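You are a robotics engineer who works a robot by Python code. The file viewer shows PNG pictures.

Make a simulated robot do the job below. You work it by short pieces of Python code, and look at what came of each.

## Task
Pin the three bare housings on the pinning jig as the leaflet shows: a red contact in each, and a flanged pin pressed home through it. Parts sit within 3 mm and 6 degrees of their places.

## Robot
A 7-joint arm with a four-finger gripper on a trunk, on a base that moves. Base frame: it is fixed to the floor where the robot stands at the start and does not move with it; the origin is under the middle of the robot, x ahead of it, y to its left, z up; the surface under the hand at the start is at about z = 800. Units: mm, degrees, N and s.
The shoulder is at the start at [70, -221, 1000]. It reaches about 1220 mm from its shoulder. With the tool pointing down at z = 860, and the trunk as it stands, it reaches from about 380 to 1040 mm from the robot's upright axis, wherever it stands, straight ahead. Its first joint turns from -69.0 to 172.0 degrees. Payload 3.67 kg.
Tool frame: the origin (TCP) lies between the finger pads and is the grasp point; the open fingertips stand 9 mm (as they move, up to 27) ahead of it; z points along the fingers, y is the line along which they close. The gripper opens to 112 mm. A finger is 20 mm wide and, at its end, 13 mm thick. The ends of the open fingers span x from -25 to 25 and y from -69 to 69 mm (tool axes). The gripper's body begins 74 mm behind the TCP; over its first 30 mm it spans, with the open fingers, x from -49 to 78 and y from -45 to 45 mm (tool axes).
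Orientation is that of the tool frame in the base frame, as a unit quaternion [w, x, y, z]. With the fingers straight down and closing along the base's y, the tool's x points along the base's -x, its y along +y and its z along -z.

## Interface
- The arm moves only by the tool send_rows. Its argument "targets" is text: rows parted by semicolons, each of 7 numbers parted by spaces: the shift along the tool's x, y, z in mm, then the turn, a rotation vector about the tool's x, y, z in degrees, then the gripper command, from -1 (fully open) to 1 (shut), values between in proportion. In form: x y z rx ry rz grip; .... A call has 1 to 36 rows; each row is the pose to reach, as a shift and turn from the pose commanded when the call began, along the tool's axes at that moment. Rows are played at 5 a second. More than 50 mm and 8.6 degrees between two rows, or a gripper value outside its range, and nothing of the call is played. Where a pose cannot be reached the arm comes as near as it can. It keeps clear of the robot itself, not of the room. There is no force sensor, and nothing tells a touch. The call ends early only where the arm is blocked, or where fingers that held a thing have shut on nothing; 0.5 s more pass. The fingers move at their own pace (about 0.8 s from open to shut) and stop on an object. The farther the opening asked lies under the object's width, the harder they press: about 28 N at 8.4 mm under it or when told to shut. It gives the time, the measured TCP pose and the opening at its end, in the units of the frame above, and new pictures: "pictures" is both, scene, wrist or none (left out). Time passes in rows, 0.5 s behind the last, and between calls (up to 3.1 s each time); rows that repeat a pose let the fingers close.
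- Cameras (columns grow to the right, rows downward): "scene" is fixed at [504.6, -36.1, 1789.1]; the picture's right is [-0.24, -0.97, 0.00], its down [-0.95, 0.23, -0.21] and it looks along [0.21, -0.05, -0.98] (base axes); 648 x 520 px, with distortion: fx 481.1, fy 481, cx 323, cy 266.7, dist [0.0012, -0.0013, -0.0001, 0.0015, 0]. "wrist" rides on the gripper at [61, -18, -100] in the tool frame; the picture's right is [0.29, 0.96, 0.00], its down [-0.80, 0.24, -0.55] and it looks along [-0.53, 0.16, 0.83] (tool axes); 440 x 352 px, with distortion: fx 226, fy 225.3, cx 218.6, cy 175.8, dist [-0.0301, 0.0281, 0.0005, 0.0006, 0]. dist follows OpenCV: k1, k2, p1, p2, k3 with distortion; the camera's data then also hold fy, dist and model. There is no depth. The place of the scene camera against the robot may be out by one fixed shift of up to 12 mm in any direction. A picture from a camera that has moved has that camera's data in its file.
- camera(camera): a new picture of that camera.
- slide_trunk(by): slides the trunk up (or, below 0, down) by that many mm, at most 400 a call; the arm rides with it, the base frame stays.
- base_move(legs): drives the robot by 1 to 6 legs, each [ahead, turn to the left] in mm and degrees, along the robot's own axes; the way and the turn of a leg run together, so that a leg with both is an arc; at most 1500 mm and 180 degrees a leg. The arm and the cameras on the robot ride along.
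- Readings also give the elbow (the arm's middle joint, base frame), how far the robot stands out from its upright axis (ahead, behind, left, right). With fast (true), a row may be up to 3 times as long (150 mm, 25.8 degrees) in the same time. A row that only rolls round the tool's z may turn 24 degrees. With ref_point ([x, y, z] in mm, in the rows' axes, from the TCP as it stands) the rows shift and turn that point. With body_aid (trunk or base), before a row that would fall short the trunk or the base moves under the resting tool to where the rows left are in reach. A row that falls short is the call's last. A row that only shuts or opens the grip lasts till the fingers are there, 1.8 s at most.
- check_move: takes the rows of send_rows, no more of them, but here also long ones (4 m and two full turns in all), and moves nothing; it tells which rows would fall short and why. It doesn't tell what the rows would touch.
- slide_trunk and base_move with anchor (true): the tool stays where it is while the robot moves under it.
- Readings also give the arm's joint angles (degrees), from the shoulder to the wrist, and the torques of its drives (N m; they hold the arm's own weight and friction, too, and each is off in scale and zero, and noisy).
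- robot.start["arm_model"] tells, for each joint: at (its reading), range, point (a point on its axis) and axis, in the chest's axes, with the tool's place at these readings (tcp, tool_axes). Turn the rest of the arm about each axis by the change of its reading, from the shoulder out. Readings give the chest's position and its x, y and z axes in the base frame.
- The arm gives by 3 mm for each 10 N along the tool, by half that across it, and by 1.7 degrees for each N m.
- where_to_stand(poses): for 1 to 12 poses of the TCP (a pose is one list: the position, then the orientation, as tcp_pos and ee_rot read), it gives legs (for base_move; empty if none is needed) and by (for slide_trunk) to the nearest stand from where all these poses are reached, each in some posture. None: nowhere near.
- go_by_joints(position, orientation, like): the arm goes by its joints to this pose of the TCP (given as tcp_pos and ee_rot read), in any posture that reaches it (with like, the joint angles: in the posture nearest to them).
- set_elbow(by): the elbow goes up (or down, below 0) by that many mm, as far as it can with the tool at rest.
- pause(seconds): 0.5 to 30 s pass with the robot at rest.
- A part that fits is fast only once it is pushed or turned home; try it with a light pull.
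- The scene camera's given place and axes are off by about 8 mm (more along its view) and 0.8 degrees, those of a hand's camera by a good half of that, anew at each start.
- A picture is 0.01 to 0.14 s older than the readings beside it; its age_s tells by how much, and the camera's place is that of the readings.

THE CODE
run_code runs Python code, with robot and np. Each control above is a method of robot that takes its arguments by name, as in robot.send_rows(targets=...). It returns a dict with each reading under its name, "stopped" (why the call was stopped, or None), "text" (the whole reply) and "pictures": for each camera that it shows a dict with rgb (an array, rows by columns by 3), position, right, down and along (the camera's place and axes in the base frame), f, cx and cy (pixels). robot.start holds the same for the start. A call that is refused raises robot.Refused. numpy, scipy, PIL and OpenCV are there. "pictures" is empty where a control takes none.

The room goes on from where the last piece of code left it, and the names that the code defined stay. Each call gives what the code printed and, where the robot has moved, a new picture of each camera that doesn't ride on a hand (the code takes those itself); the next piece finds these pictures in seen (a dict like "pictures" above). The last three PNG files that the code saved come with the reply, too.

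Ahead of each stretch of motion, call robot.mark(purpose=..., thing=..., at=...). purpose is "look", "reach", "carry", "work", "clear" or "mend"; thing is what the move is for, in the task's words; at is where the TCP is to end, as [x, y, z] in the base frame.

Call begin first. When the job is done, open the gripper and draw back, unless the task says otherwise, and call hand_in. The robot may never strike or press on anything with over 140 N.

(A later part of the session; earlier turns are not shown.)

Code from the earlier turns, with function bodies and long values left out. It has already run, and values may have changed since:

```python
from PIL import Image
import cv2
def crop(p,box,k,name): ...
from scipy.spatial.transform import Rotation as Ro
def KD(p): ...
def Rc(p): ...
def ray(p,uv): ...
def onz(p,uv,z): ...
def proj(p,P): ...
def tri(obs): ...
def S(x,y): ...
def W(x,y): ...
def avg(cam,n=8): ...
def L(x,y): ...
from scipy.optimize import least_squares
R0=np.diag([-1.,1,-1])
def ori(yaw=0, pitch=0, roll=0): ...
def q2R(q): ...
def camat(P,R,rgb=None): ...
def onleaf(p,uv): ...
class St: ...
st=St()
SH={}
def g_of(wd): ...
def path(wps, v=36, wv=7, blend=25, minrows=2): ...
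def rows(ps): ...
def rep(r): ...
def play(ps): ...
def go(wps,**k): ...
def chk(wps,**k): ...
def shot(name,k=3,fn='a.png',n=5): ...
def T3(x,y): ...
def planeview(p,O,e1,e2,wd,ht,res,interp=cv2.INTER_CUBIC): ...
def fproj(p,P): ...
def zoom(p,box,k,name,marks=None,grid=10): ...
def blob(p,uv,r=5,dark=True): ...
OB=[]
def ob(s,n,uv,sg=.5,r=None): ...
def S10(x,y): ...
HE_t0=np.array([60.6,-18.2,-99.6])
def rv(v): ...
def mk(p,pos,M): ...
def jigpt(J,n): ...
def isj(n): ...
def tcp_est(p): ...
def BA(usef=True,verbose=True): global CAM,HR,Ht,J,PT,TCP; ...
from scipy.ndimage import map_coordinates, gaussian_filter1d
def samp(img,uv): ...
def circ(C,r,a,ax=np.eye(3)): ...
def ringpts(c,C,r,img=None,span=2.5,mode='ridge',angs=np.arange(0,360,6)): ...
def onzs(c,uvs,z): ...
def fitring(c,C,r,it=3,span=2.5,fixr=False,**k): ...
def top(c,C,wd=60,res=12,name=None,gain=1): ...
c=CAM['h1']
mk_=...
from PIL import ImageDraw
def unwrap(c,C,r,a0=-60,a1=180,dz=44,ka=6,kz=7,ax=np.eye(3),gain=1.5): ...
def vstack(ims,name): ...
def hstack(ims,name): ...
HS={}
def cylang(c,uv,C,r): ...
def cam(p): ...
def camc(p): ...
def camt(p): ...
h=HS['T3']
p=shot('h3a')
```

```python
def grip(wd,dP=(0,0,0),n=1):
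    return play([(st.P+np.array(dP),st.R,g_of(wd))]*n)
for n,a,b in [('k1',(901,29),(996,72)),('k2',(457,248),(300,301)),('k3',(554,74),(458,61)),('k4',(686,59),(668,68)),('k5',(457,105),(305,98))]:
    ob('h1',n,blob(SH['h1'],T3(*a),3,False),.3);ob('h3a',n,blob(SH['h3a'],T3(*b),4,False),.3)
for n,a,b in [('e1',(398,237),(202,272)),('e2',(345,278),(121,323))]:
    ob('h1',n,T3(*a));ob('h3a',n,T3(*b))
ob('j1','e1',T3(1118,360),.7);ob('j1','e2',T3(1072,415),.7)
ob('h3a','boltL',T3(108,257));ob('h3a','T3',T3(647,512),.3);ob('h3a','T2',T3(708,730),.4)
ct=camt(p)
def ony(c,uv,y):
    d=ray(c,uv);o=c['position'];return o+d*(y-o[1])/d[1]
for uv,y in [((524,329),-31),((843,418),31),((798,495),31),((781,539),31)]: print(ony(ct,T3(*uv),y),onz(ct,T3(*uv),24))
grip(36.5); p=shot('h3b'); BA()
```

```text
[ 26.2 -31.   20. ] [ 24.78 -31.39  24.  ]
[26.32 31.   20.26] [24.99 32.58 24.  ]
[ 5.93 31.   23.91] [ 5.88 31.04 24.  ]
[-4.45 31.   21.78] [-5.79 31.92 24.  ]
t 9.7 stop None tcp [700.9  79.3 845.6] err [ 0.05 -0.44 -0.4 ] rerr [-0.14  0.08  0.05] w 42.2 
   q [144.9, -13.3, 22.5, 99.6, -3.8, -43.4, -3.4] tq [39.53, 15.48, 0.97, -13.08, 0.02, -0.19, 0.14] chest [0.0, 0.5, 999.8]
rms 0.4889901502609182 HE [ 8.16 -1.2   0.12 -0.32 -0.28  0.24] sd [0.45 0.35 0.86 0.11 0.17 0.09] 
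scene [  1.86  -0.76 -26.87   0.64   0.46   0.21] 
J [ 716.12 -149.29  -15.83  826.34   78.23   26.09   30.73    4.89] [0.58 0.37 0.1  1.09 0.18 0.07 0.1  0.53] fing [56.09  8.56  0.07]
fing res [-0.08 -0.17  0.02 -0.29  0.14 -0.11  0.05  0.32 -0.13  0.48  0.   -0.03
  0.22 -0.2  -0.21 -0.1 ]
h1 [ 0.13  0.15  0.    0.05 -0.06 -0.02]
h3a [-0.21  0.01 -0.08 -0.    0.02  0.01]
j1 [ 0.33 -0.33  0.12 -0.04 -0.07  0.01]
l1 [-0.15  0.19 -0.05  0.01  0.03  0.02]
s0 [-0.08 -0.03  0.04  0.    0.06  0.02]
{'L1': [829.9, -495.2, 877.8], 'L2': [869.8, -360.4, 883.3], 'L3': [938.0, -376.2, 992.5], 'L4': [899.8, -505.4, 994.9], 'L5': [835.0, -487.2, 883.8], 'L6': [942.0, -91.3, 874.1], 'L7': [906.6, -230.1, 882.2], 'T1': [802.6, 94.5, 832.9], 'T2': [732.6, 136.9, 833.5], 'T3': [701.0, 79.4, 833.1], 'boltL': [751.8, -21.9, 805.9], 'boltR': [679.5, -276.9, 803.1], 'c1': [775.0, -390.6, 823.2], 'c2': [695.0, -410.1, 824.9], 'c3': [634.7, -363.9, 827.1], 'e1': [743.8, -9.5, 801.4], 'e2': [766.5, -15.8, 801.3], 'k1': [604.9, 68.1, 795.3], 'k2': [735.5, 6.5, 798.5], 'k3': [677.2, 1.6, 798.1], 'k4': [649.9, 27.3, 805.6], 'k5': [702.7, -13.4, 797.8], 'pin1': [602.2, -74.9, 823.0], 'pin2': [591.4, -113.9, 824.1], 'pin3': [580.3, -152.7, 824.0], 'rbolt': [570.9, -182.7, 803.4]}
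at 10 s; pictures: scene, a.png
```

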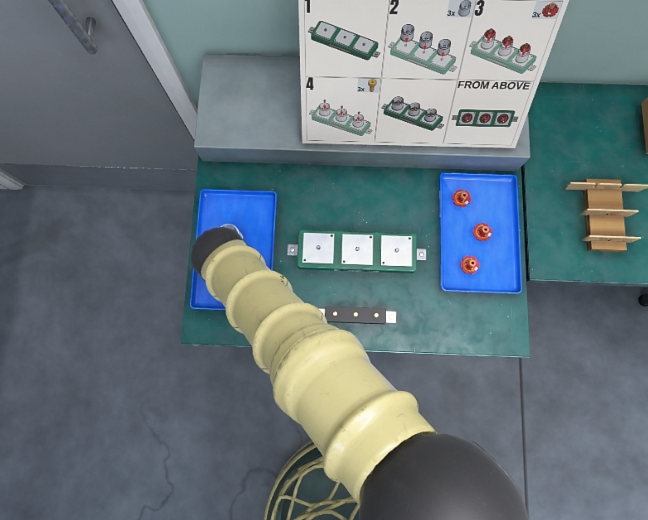

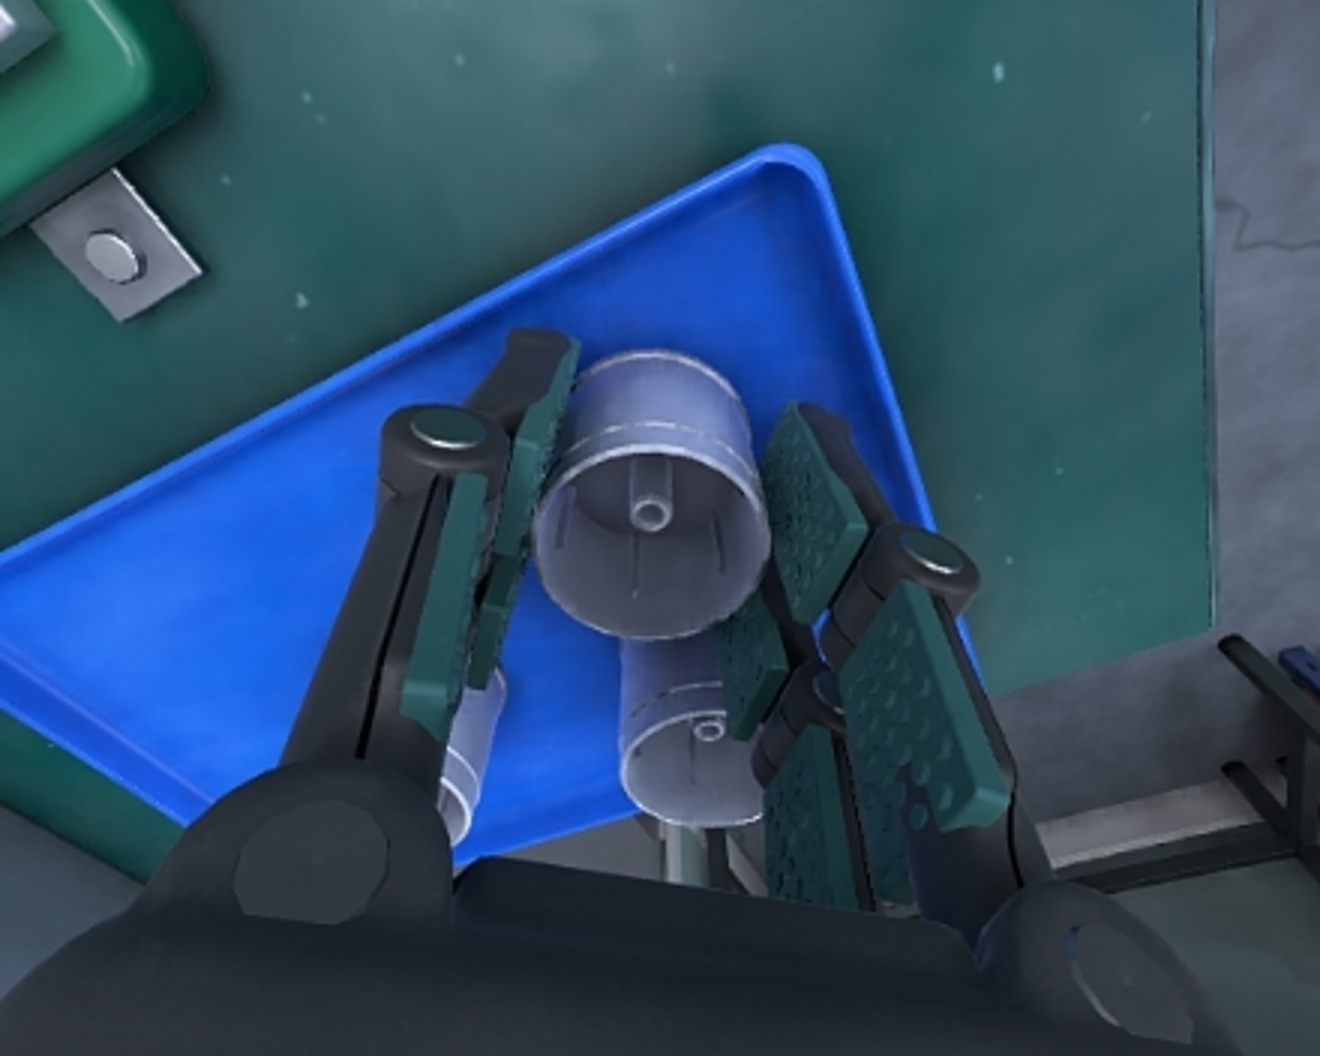

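```python
def virt(p):
    # camera in an upright frame fixed to the tool (x forward, y left, z up, origin TCP)
    return mk(p,R0@Ht,R0@HR)
v=virt(p);C,r,e,_=fitring(v,(0,0,-.3),21);print(C,r,e)
im1=unwrap(v,C,19.5,-120,120)
t=jigpt(J,'o3');print(t)
robot.mark(purpose='carry',thing='bare housing',at=[t[0],t[1],871])
go([((h[0],h[1],903),None,None,22),((t[0],t[1]+20,903),ori(9.7),None),((t[0]-.8,t[1],884),None,None,18)]);p=shot('h3c')
v=virt(p);C,r,e,_=fitring(v,(0,0,-.3),21);print(C,r,e)
vstack([im1,unwrap(v,C,19.5,-120,120)],'b.png')
```

```text
[ 0.83  0.42 -0.3 ] 21.062964937688857 0.14800415902990594
[ 694.77 -224.55  826.34]
t 12.9 stop None tcp [ 693.3 -224.2  883.3] err [-0.67  0.35 -0.7 ] rerr [0.22 0.13 0.17] w 42.2 
   q [151.7, 3.8, 2.4, 110.3, -6.6, -41.7, -4.6] tq [38.09, -0.66, 1.18, -13.34, -0.1, -0.11, 0.14] chest [-0.1, 0.3, 999.8]
[ 0.87  0.29 -0.3 ] 21.11730853901264 0.1473886186570308
at 13 s; pictures: scene, a.png, b.png
```

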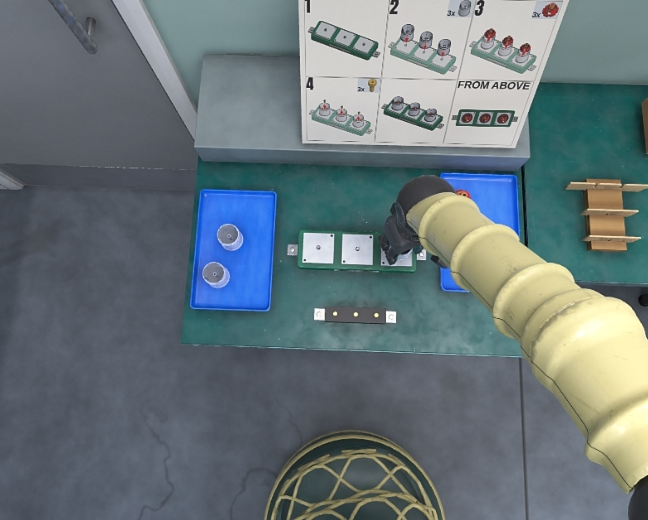

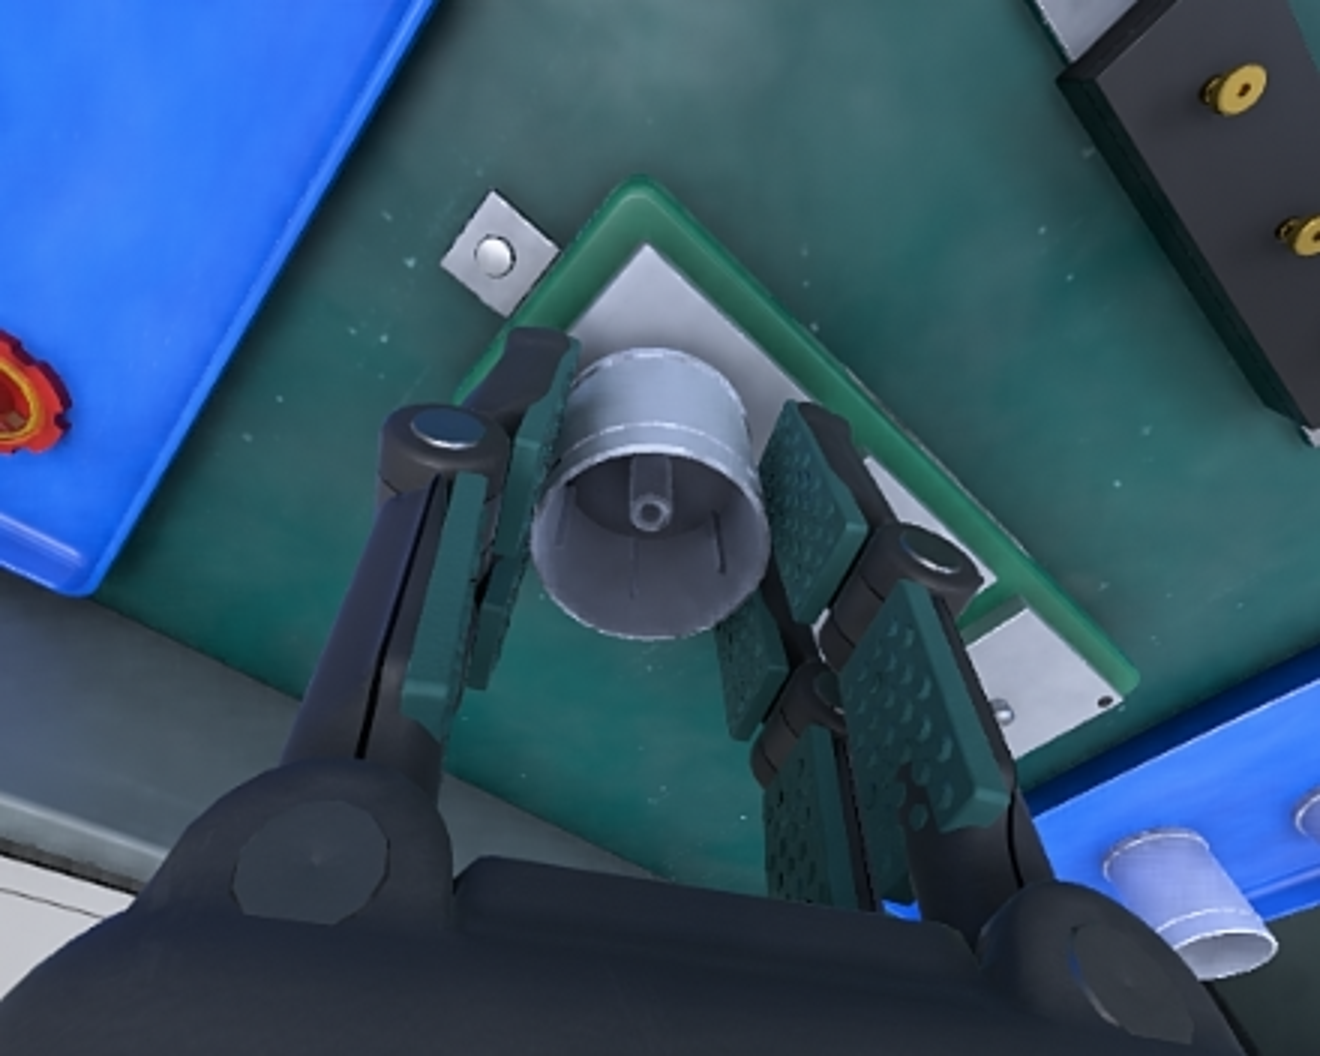

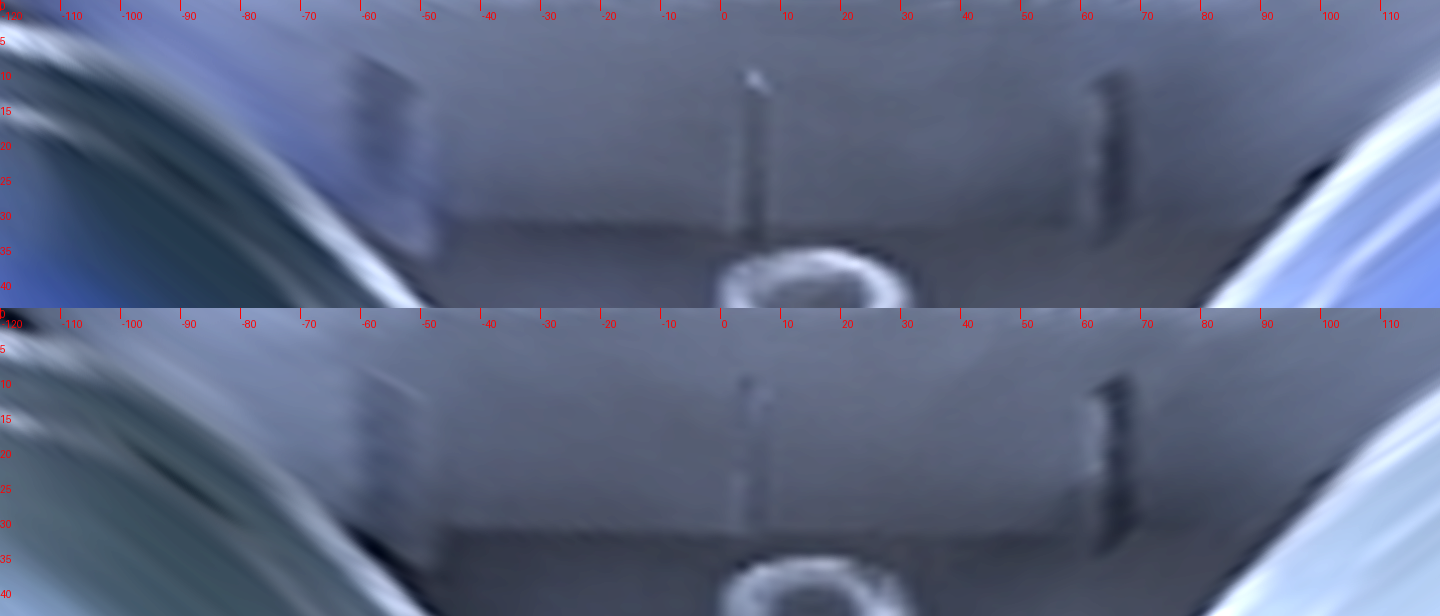

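```python
def corner(p,uv,w=3):
    g=cv2.cvtColor(p['rgb'],cv2.COLOR_RGB2GRAY);c=np.float32([[uv]]);cv2.cornerSubPix(g,c,(w,w),(-1,-1),(3,40,.001));return c[0,0]
print(corner(p,T3(646,242))*3+1)
ob('h3c','FR3',T3(646,242),.3);ob('h3c','FR2',T3(868,455));ob('h3c','FL2',T3(998,579));ob('h3c','FR1',T3(1028,607));ob('h3c','FL1',T3(1124,698));ob('h3c','a1',T3(1104,702),.3,3);ob('h3c','boltR',T3(493,256),.4);ob('h3c','pin3',T3(1244,90),.3)
BA()
def held(sn,C):
    P,R=TCP[sn];return P+R@R0@np.array(C)
print(held('h3c',C+[0,0,-44]),jigpt(J,'o3'))
```

```text
[646.53 242.74]
rms 0.5307533190270415 HE [ 8.26 -1.44 -0.21 -0.39 -0.25  0.22] sd [0.44 0.31 0.85 0.1  0.16 0.08] 
scene [ -0.04   0.63 -28.58   0.57   0.34   0.18] 
J [ 715.82 -148.93  -15.86  827.1    78.04   26.03   30.67    4.9 ] [0.5  0.31 0.09 1.   0.16 0.07 0.09 0.52] fing [56.23  8.51  0.05]
fing res [-0.06 -0.08  0.02 -0.2   0.14 -0.11  0.03  0.34 -0.17  0.5  -0.03 -0.02
  0.24 -0.28 -0.19 -0.17]
h1 [ 0.2   0.13 -0.    0.05 -0.07 -0.02]
h3a [-0.2   0.06 -0.01 -0.01  0.01  0.02]
h3c [-0.11 -0.67 -0.03 -0.03  0.03  0.02]
j1 [ 0.31  0.01  0.03 -0.06 -0.08 -0.02]
l1 [-0.15  0.26 -0.06  0.03  0.03  0.02]
s0 [-0.03  0.07  0.09  0.07  0.04 -0.  ]
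{'L1': [829.4, -494.6, 878.5], 'L2': [869.3, -360.1, 883.6], 'L3': [937.5, -376.0, 992.8], 'L4': [899.1, -504.9, 995.2], 'L5': [834.5, -486.7, 884.4], 'L6': [941.5, -91.1, 874.6], 'L7': [906.1, -229.7, 882.7], 'T1': [802.3, 94.4, 833.3], 'T2': [732.4, 136.7, 834.0], 'T3': [700.9, 79.3, 833.5], 'boltL': [751.4, -21.8, 806.6], 'boltR': [679.6, -275.9, 805.6], 'c1': [774.6, -390.0, 824.0], 'c2': [694.7, -409.4, 825.5], 'c3': [634.5, -363.2, 827.7], 'e1': [743.4, -9.4, 802.2], 'e2': [766.1, -15.7, 802.0], 'k1': [604.7, 68.0, 795.5], 'k2': [735.2, 6.5, 799.1], 'k3': [677.0, 1.6, 799.1], 'k4': [649.9, 27.2, 808.5], 'k5': [702.5, -13.3, 798.6], 'pin1': [602.0, -74.6, 824.7], 'pin2': [591.2, -113.4, 825.6], 'pin3': [580.3, -151.9, 825.5], 'rbolt': [570.8, -182.1, 804.7]}
[ 694.23 -225.23  838.97] [ 694.49 -224.    827.1 ]
at 13 s; pictures: none, as the robot has not moved
```

```python
print(fitring(v,C+[0,0,-44],22.9,span=1.5,fixr=True,mode='valley',angs=np.arange(150,250,4))[:3])
P=st.P+[.25,1.1,0]
go([((P[0],P[1],880),ori(9.3),None,6),((P[0],P[1],871),None,None,5)]);p=shot('h3d')
v=virt(p);print(fitring(v,C,21)[:3])
```

```text
(array([ -0.03,  -0.05, -44.3 ]), np.float64(22.9), np.float64(0.11001851600791568))
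t 14.1 stop None tcp [ 694.6 -224.9  871. ] err [ 0.38 -1.45  0.  ] rerr [0.23 0.02 0.22] w 42.2 
   q [150.6, 3.6, 2.4, 110.4, -6.4, -40.6, -4.2] tq [38.96, -1.02, 0.21, -13.04, -0.03, -0.22, 0.1] chest [0.1, 0.3, 999.8]
(array([ 0.92,  0.32, -0.3 ]), np.float64(21.192541365662205), np.float64(0.13924001955492216))
at 14 s; pictures: scene, a.png
```

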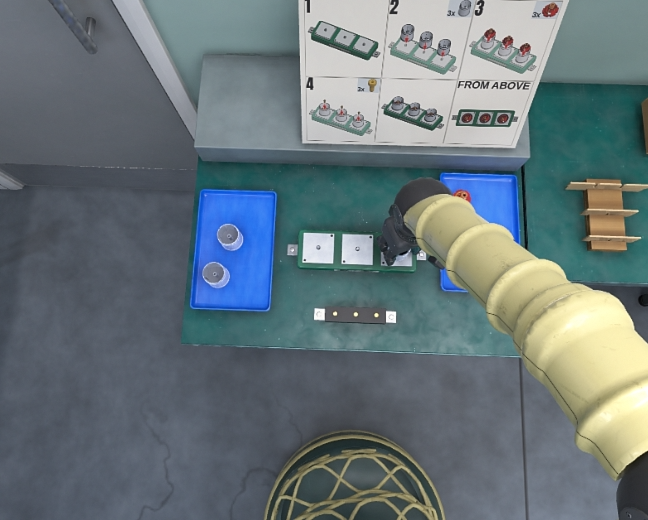

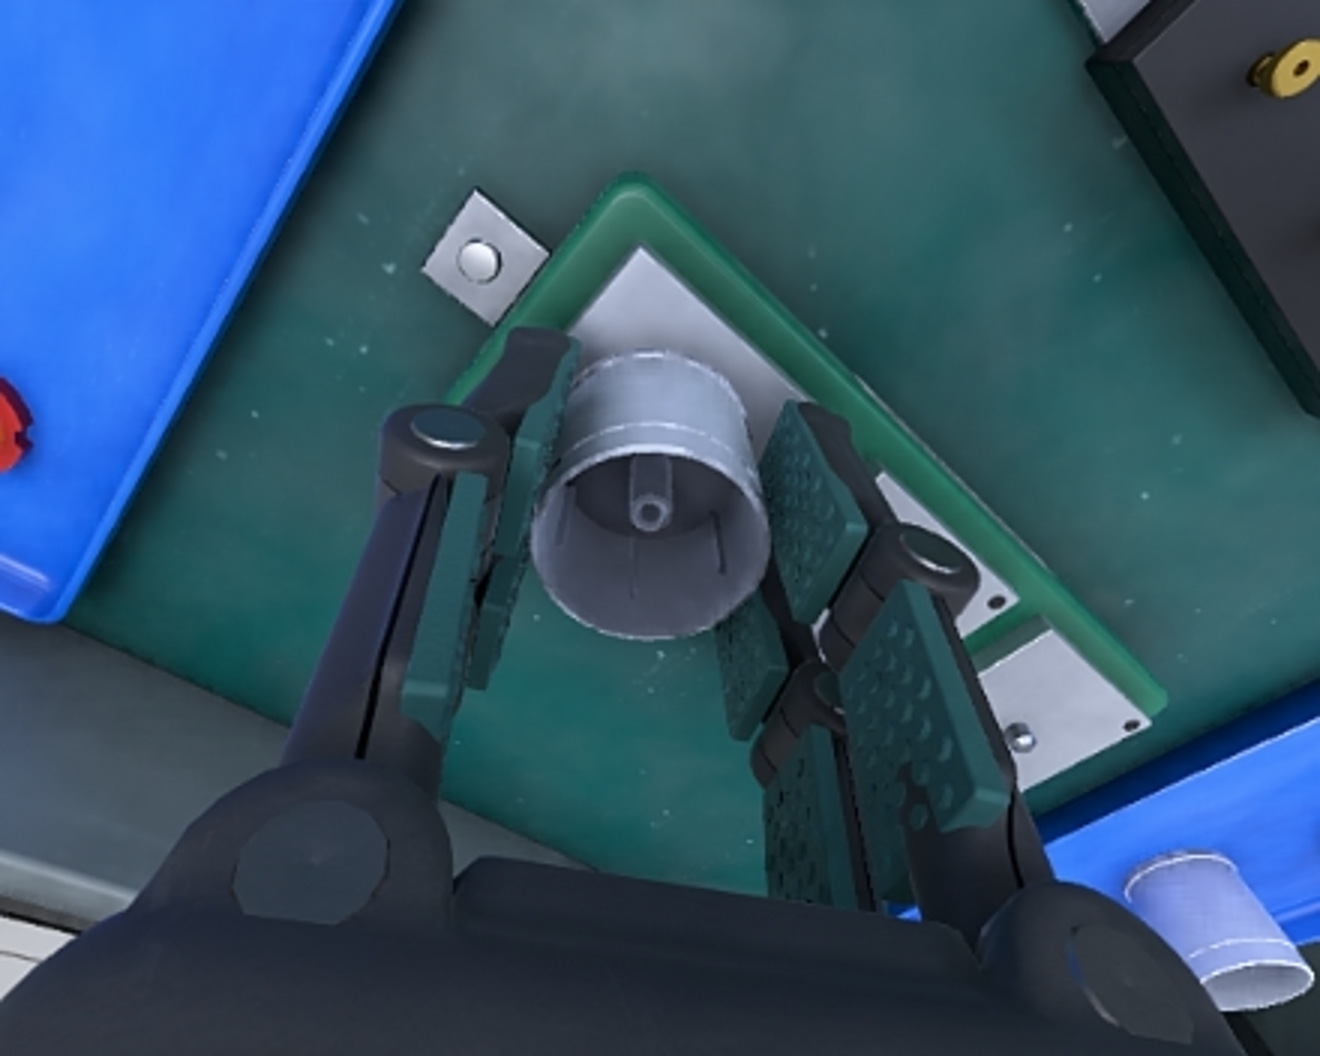

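```python
def autoob(sn,names,w=3):
    p=SH[sn];c=cam(p)
    for n in names:
        X=jigpt(J,n) if isj(n) else PT[n];uv=fproj(c,X)[0];sc_=226/np.linalg.norm(X-c['position'])
        if n[:-1] in('a','b'): u2=np.array(blob(p,uv,3.4*sc_));sg=.25
        else: u2=corner(p,uv,w);sg=.4
        print(n,np.round(u2-uv,1),end=' ')
        if np.hypot(*(u2-uv))<3: OB.append((sn,n,np.array(u2,float),sg))
    print()
autoob('h3d',['FR3','FR2','FL2','a2','a1','FL1']);ob('h3d','boltR',T3(477,261),.4);ob('h3d','pin3',T3(1301,68),.3)
play([(st.P+[0,0,-2],st.R,st.g)]);p=shot('h3e',fn=None);autoob('h3e',['FR3','FR2','FL2','a2','a1','FL1'])
BA(verbose=False)
print(held('h3d',[0,0,-44]),held('h3e',[0,0,-44]),jigpt(J,'o3'));print(fitring(virt(p),C,21)[:3])
```

```text
FR3 [-0.   0.2] FR2 [-0.5 -0.3] FL2 [ 0.2 -0. ] a2 [0.4 0.4] a1 [0.6 0.4] FL1 [0.1 0.6] 
t 14.8 stop None tcp [ 692.9 -222.5  870.1] err [-1.32  0.95  1.1 ] rerr [0.23 0.02 0.22] w 42.2 
   q [150.5, 3.5, 2.4, 110.5, -6.3, -40.4, -4.2] tq [35.73, -0.42, 0.9, -12.15, 0.0, -0.24, 0.0] chest [-0.2, 0.3, 999.9]
FR3 [ 1.2 -0.6] FR2 [-0.6  0.2] FL2 [ 1.3 -0.5] a2 [ 1.4 -0.2] a1 [ 1.5 -0. ] FL1 [0.9 0.3] 
rms 0.5903581046079919 HE [ 8.11 -1.28 -0.41 -0.34 -0.15  0.26] sd [0.42 0.28 0.83 0.09 0.14 0.07] 
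scene [  0.37   0.41 -28.55   0.58   0.37   0.17] 
J [ 715.55 -148.95  -15.89  827.33   77.99   26.05   30.63    4.92] [0.43 0.27 0.08 0.92 0.14 0.06 0.08 0.52] fing [56.24  8.49  0.05]
[ 694.57 -224.18  826.64] [ 693.9  -223.57  825.76] [ 694.2  -223.97  827.33]
(array([ 1.01,  0.45, -0.3 ]), np.float64(21.166598051482307), np.float64(0.11727329917483864))
at 15 s; pictures: scene
```

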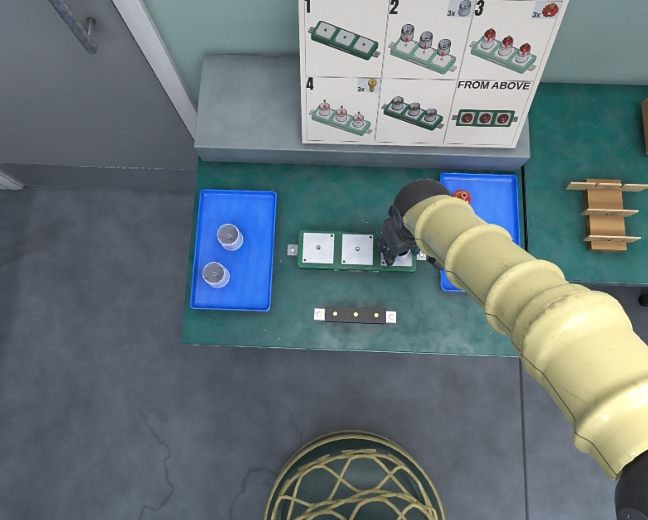

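```python
def tcp_est(p):
    Pm=.2*(p['P']+p['position']-p['R']@HE_t0)+.6*p['Pc']
    return Pm,Ro.from_matrix([p['R'],p['Rcmd'],p['Rcmd']]).mean().as_matrix()
robot.mark(purpose='clear',thing='bare housing',at=[st.P[0],st.P[1],912])
grip(60)
go([((st.P[0],st.P[1],915),None,None,22)]);p=shot('h3f',fn='b.png')
h=HS['T2']
robot.mark(purpose='reach',thing='bare housing',at=[h[0],h[1],846])
go([((h[0],h[1]-10,905),ori(7),None),((h[0],h[1],885),None,None,18),((h[0],h[1],846),None,None,16)]); p=shot('h2a')
print(fitring(cam(p),h,21)[:3],fitring(virt(p),(0,0,-.3),21)[:3])
```

```text
t 15.3 stop None tcp [ 694.3 -223.7  868.4] err [ 0.08 -0.25 -0.6 ] rerr [0.23 0.02 0.22] w 60.5 
   q [150.4, 3.5, 2.4, 110.5, -6.4, -40.3, -4.2] tq [38.17, -0.43, 0.84, -12.62, -0.01, -0.22, 0.05] chest [0.0, 0.3, 999.7]
t 16.5 stop None tcp [ 694.8 -225.2  915.8] err [ 0.58 -1.75  0.8 ] rerr [0.23 0.02 0.22] w 60.5 
   q [153.9, 3.7, 2.6, 109.1, -6.1, -45.1, -4.4] tq [35.96, -0.35, 1.07, -14.29, 0.07, -0.27, 0.09] chest [0.0, 0.3, 999.8]
t 20.0 stop None tcp [732.  137.7 845.8] err [-0.41  0.14 -0.2 ] rerr [-0.13  0.22  0.22] w 60.5 
   q [139.8, -14.1, 26.5, 90.4, -9.2, -48.4, 27.9] tq [41.97, 15.61, 1.89, -14.28, 0.08, -0.19, 0.09] chest [0.0, 0.4, 999.4]
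(array([732.03, 137.37, 845.3 ]), np.float64(21.120476988083247), np.float64(0.10879930696090057)) (array([-0.57, -0.11, -0.3 ]), np.float64(21.03760166187561), np.float64(0.1026421924771661))
at 20 s; pictures: scene, b.png, a.png
```

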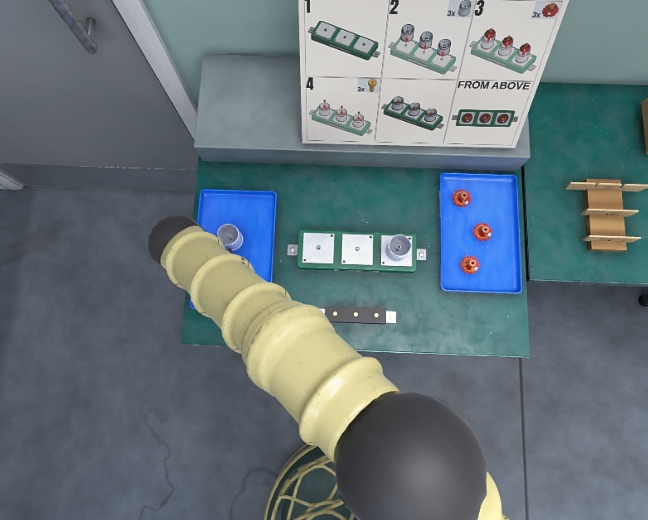

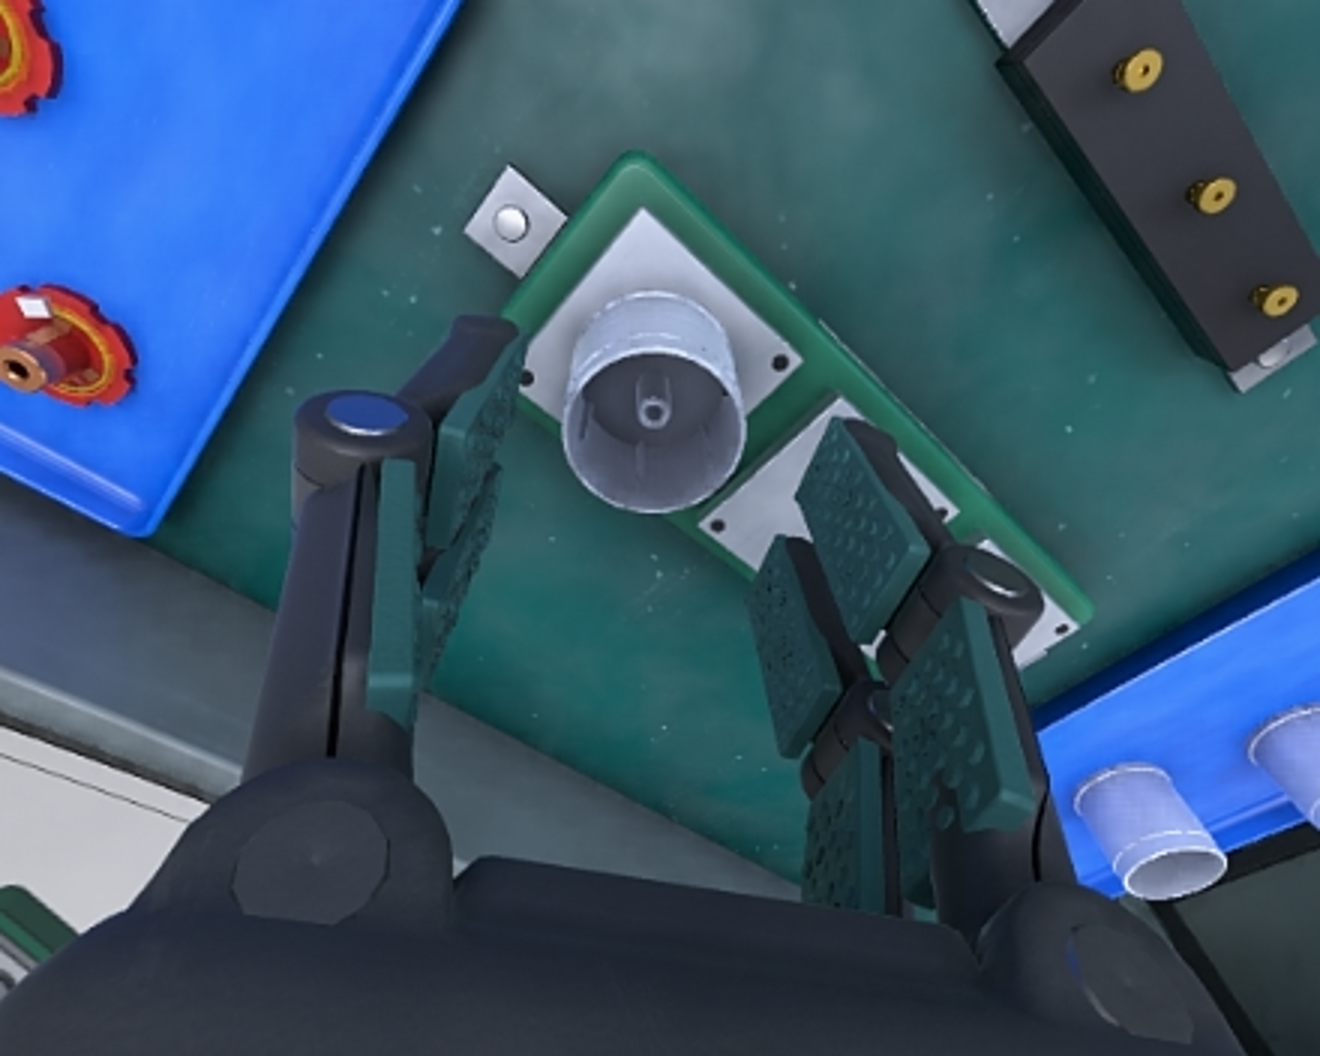

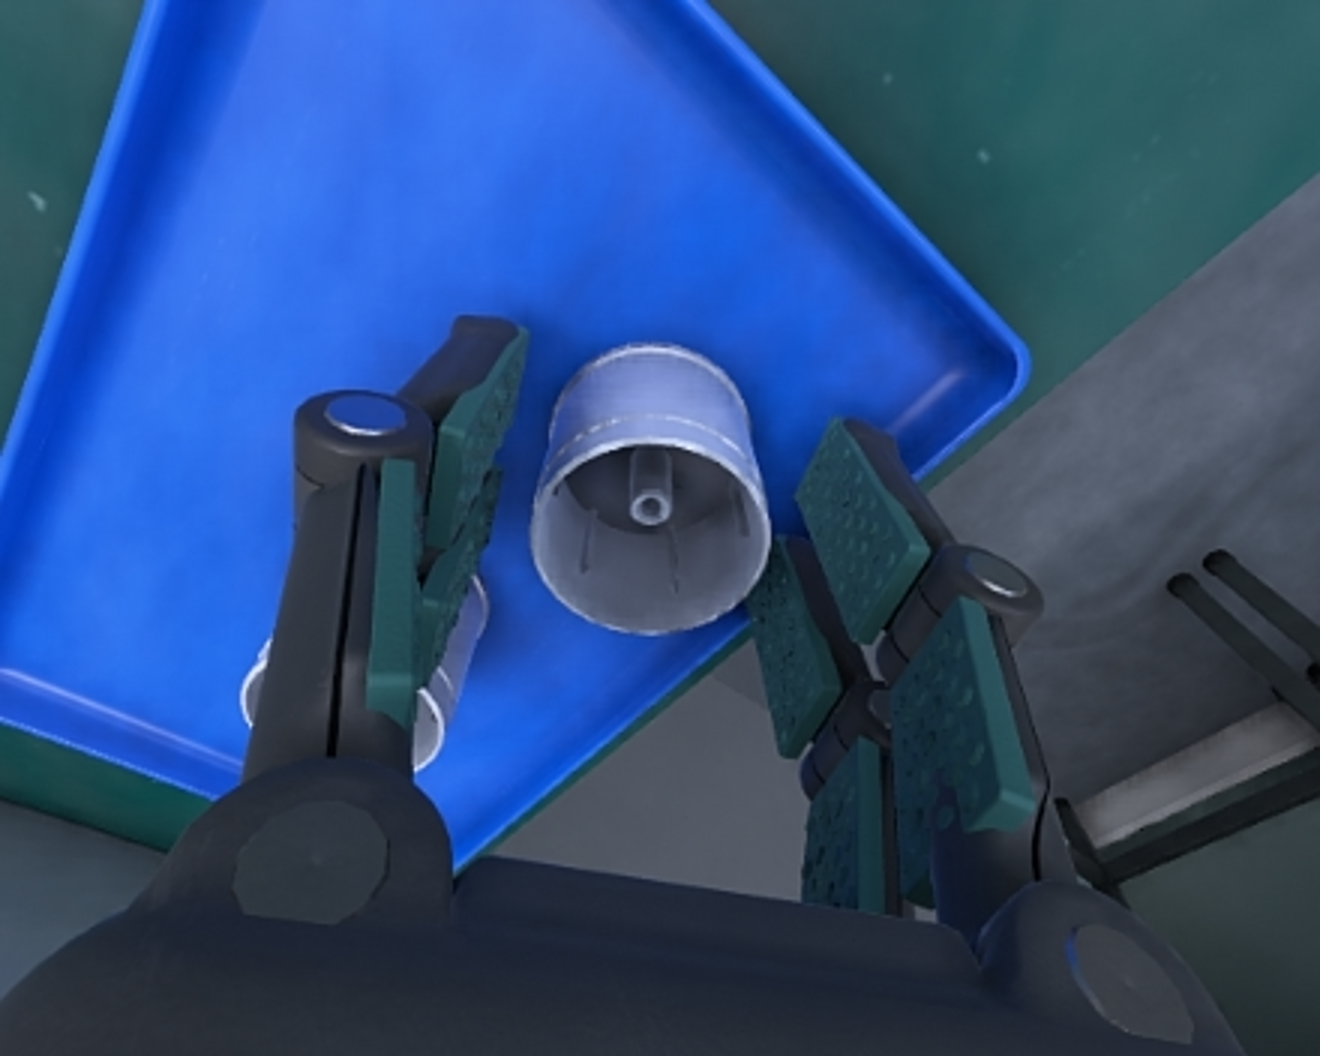

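```python
autoob('h3f',['FR3','FL3','a3','FR2','FL2','b2','BR2','a1','FL1'])
ob('h3f','boltR',T3(510,223),.4);ob('h3f','pin3',T3(1145,70),.3);ob('h3f','pin2',T3(1218,195),.3);ob('h3f','pin1',T3(1280,300),.3);ob('h3f','c1',T3(17,372),.4)
ob('h2a','T2',T3(650,506),.3);ob('h2a','k2',T3(37,201),.5)
BA()
c=CAM['h3f'];o=jigpt(J,'o3')
for z in (42,43,44,45): print(z,fitring(c,o+[0,0,z],21)[:3],o)
grip(36.5); p=shot('h2b',fn=None);v=virt(p);C,r,e,_=fitring(v,(0,0,-.3),21);print(C,r,e)
vstack([unwrap(c,fitring(c,o+[0,0,43],21)[0],19.5,-100,140),unwrap(v,C,19.5,-100,140)],'a.png')
```

```text
FR3 [ 0.4 -0.6] FL3 [ 0.6 -0.7] a3 [ 0.3 -0.4] FR2 [ 0.3 -0.9] FL2 [-2.4  0.6] b2 [ 0.3 -0.1] BR2 [ 0.1 -0.6] a1 [ 0.3 -0.4] FL1 [-1.2  0.1] 
rms 0.7299258563180676 HE [ 8.01 -1.41 -0.3  -0.37 -0.14  0.2 ] sd [0.41 0.27 0.82 0.08 0.14 0.07] 
scene [ -2.14   0.58 -28.81   0.56   0.24   0.22] 
J [ 715.42 -148.83  -15.87  827.3    77.96   26.05   30.61    4.91] [0.41 0.25 0.07 0.89 0.12 0.05 0.07 0.52] fing [56.2   8.49  0.06]
  out h3e FR2 [ 1.72 -0.45]
  out h3f FL2 [ 2.64 -0.94]
  out h3f FL1 [ 1.44 -0.43]
fing res [-0.01 -0.15  0.02 -0.28  0.12 -0.12 -0.02  0.34 -0.21  0.5  -0.04 -0.02
  0.22 -0.22 -0.19 -0.09]
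h1 [ 0.14  0.21 -0.09  0.05 -0.06 -0.  ]
h2a [ 0.64  0.01  0.3  -0.02 -0.02  0.04]
h3a [-0.7   0.06 -0.17 -0.02  0.03  0.03]
h3c [-0.54 -0.76  0.1  -0.03  0.07  0.08]
h3d [-0.08 -0.03 -0.13 -0.05  0.06 -0.05]
h3e [ 0.07 -0.09  0.12  0.01 -0.   -0.04]
h3f [ 0.34  0.09 -0.23  0.05 -0.04 -0.03]
j1 [ 0.12 -0.1   0.03 -0.09 -0.06 -0.02]
l1 [-0.12  0.38 -0.08  0.05  0.03  0.02]
s0 [ 0.04  0.08  0.18  0.06 -0.02  0.04]
{'L1': [828.7, -494.4, 879.3], 'L2': [869.1, -360.2, 883.4], 'L3': [937.3, -376.1, 992.7], 'L4': [898.9, -505.0, 995.2], 'L5': [833.9, -486.6, 885.1], 'L6': [941.5, -90.9, 873.8], 'L7': [905.7, -229.5, 882.3], 'T1': [801.9, 94.5, 833.0], 'T2': [731.9, 136.9, 833.7], 'T3': [700.5, 79.4, 833.4], 'boltL': [750.9, -21.8, 806.6], 'boltR': [679.3, -275.8, 806.0], 'c1': [774.9, -389.4, 825.4], 'c2': [694.4, -409.3, 825.7], 'c3': [634.2, -363.2, 827.8], 'e1': [742.9, -9.4, 802.3], 'e2': [765.6, -15.7, 802.0], 'k1': [604.0, 68.1, 795.0], 'k2': [734.7, 6.5, 799.0], 'k3': [676.5, 1.6, 799.1], 'k4': [649.4, 27.2, 808.7], 'k5': [702.0, -13.4, 798.6], 'pin1': [601.2, -74.9, 824.5], 'pin2': [590.3, -113.8, 825.5], 'pin3': [579.6, -151.8, 825.7], 'rbolt': [570.4, -182.1, 804.7]}
42 (array([ 694.38, -223.28,  869.3 ]), np.float64(21.109827587850038), np.float64(0.07389055486234675)) [ 694.1  -223.82  827.3 ]
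43 (array([ 693.94, -223.5 ,  870.3 ]), np.float64(20.967156282775807), np.float64(0.0735975528153201)) [ 694.1  -223.82  827.3 ]
44 (array([ 693.5 , -223.71,  871.3 ]), np.float64(20.822349572941242), np.float64(0.07838076202208022)) [ 694.1  -223.82  827.3 ]
45 (array([ 693.06, -223.92,  872.3 ]), np.float64(20.674128682892245), np.float64(0.07349089657937569)) [ 694.1  -223.82  827.3 ]
t 21.1 stop None tcp [732.3 137.5 845.7] err [-0.11 -0.06 -0.3 ] rerr [ 0.1   0.24 -0.12] w 42.3 
   q [139.8, -14.2, 26.4, 90.4, -9.0, -48.4, 28.2] tq [42.47, 16.16, 2.57, -14.32, 0.09, -0.16, 0.16] chest [0.0, 0.5, 999.4]
[-0.72  0.16 -0.3 ] 20.993803549415876 0.1391591329949584
at 21 s; pictures: scene, a.png
```

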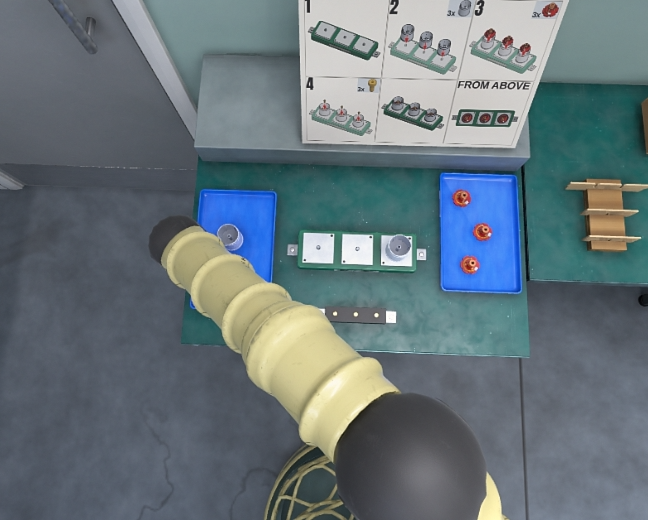

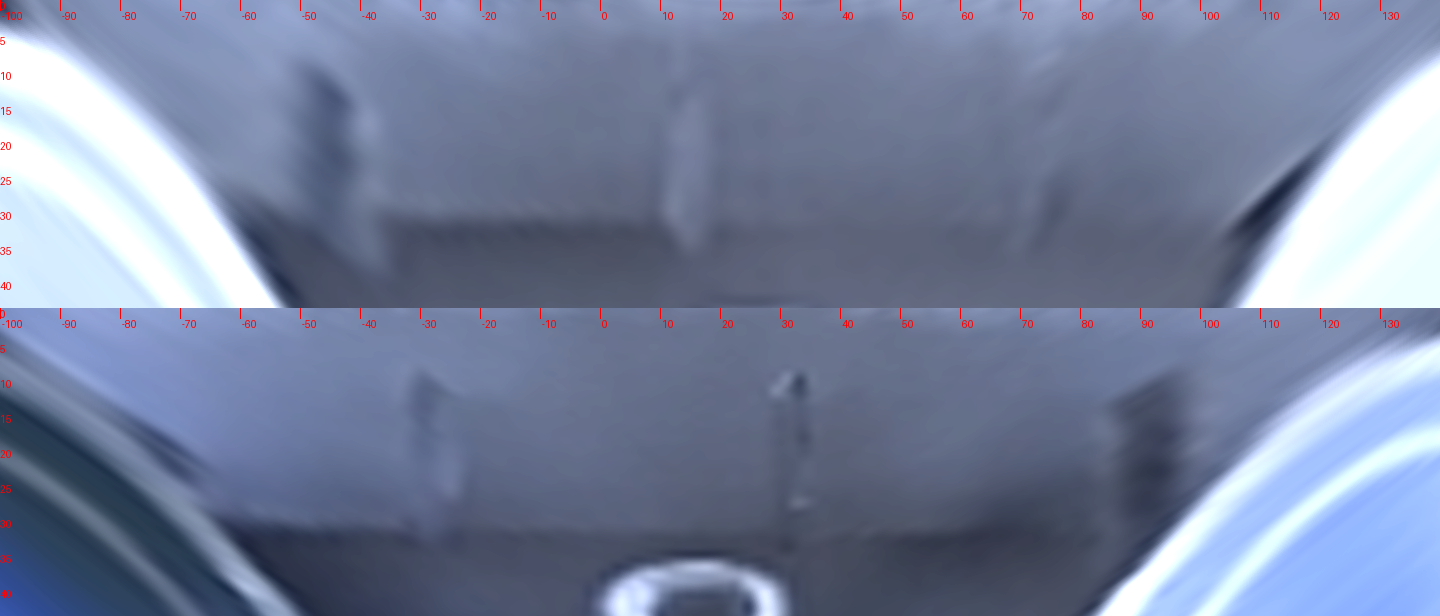

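```python
OB[:]=[o for o in OB if (o[0],o[1]) not in [('h3e','FR2'),('h3f','FL2'),('h3f','FL1')]]
def Rz(a): return rv([0,0,a])
t=jigpt(J,'o2')-Rz(-17.3)@[C[0],C[1]*.5,0]
robot.mark(purpose='carry',thing='bare housing',at=[t[0],t[1],870])
go([((h[0],h[1],903),None,None,22),((t[0],t[1]+20,903),ori(-17.3),None),((t[0],t[1],882),None,None,18)]);p=shot('h2c')
v=virt(p);C,r,e,_=fitring(v,(0,0,-.3),21);print(C,r,e)
print(fitring(v,C+[0,0,-43],22.9,span=1.5,fixr=True,mode='valley',angs=np.arange(150,250,4))[:3])
```

```text
t 24.5 stop None tcp [ 717.1 -150.   880.8] err [ 1.01 -0.88 -1.2 ] rerr [-0.21  0.15  0.28] w 42.3 
   q [148.9, 1.2, 9.3, 106.4, -8.7, -43.5, 30.9] tq [40.03, 2.31, 2.01, -13.58, 0.1, -0.29, 0.1] chest [0.0, 0.3, 999.5]
[-0.53  0.16 -0.3 ] 21.125100332355622 0.12560705946675554
(array([ -1.71,  -0.4 , -43.3 ]), np.float64(22.9), np.float64(0.038001880510275754))
at 24 s; pictures: scene, a.png
```

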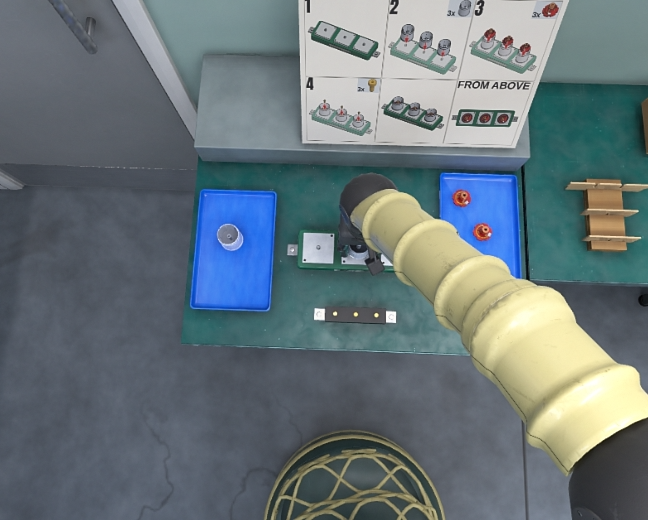

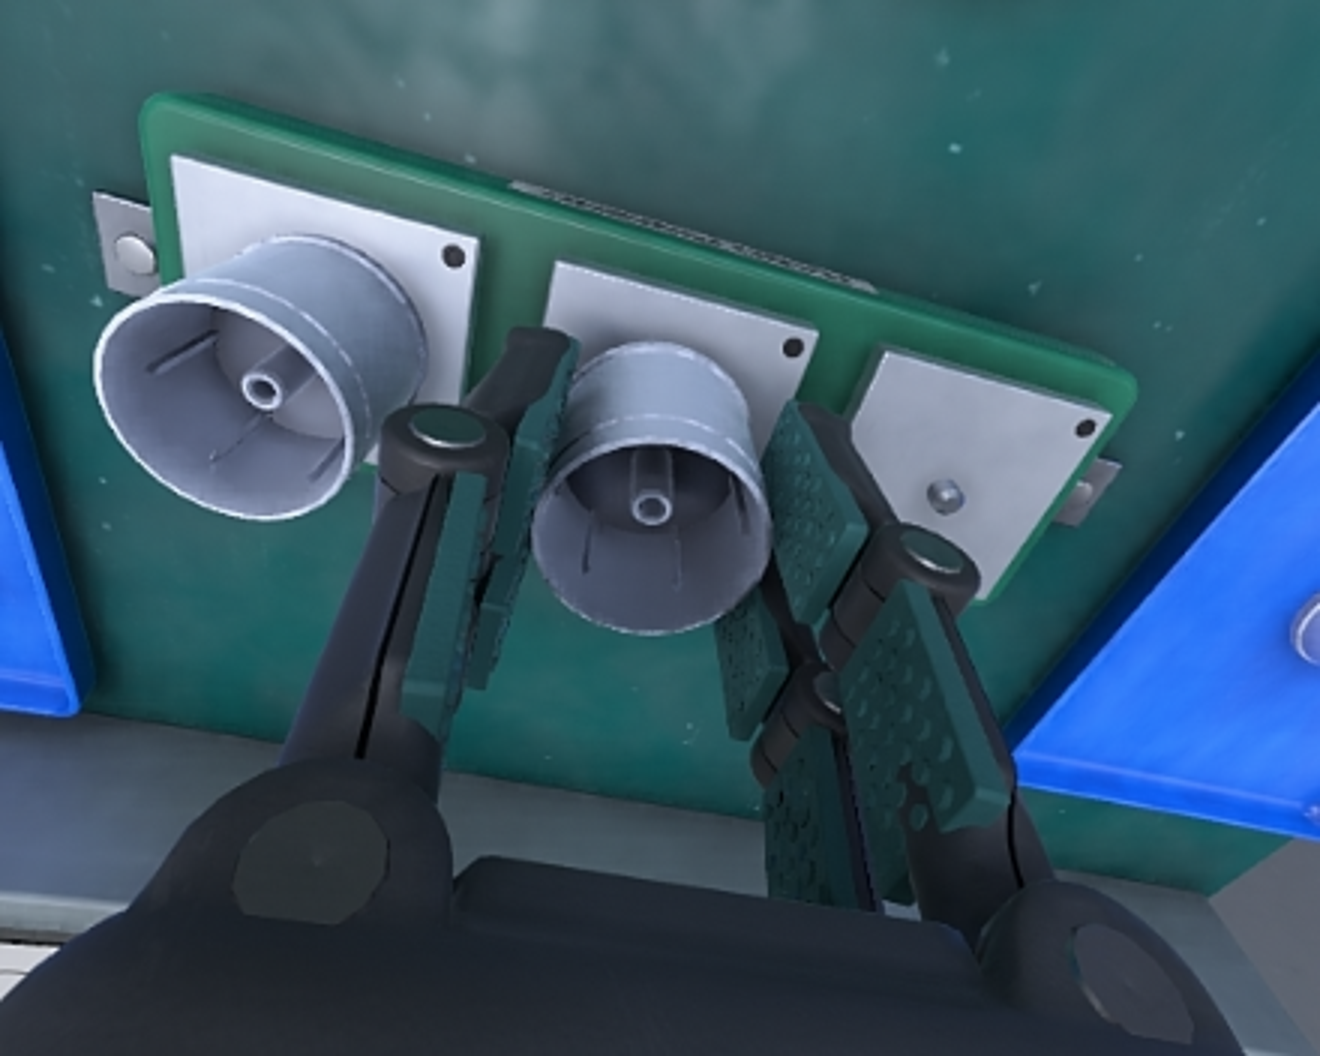

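```python
autoob('h2c',['FR3','FL3','a3','FR2','FL2','a2','FR1','a1','FL1']);ob('h2c','boltR',T3(133,254),.5)
ob('h2c','U3',T3(261,389),.3);ob('h3f','U3',T3(654,410),.3)
BA(verbose=False);print(PT['U3'])
d=jigpt(J,'o2')-held('h2c',[C[0],-.1,-43.3]);print(d)
for z in (42,43,44): print(z,fitring(CAM['h2c'],jigpt(J,'o3')+[0,0,z],21)[:3],jigpt(J,'o3'))
if np.hypot(*d[:2])<2:
    P=st.P+[d[0],d[1],0]
    go([((P[0],P[1],878),None,None,6),((P[0],P[1],869.3),None,None,5)]);p=shot('h2d')
    print(fitring(virt(p),C,21)[:3])
```

```text
FR3 [0.6 0.1] FL3 [0.7 0.1] a3 [0.4 0.5] FR2 [0.9 0.1] FL2 [ 1.1 -0. ] a2 [1.  0.5] FR1 [ 1.  -0.1] a1 [1.7 0.7] FL1 [1.8 0.3] 
rms 0.5765668328810365 HE [ 7.99 -1.38 -0.18 -0.37 -0.17  0.21] sd [0.39 0.25 0.81 0.08 0.13 0.07] 
scene [ -2.23   1.66 -29.     0.51   0.22   0.21] 
J [ 715.5  -148.69  -15.85  827.32   77.98   26.03   30.66    4.89] [0.39 0.23 0.07 0.88 0.12 0.05 0.06 0.52] fing [56.14  8.46  0.07]
[ 693.2  -223.83  858.82]
[ -0.18   1.04 -10.37]
42 (array([ 694.58, -225.27,  869.32]), np.float64(21.217924402602982), np.float64(0.0705985770430253)) [ 694.2  -223.71  827.32]
43 (array([ 694.14, -224.58,  870.32]), np.float64(21.028836834241666), np.float64(0.06751852104569522)) [ 694.2  -223.71  827.32]
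44 (array([ 693.69, -223.88,  871.32]), np.float64(20.83794285535313), np.float64(0.06923654016810588)) [ 694.2  -223.71  827.32]
t 25.6 stop None tcp [ 716.4 -147.4  870.5] err [0.49 0.68 1.2 ] rerr [-0.11  0.02  0.28] w 42.3 
   q [148.1, 1.1, 9.2, 106.6, -8.7, -42.4, 30.9] tq [38.86, 3.01, 2.2, -12.58, 0.08, -0.31, 0.19] chest [0.0, 0.3, 999.6]
(array([-0.36,  0.12, -0.3 ]), np.float64(21.10514012218134), np.float64(0.12544449192286322))
at 26 s; pictures: scene, a.png
```

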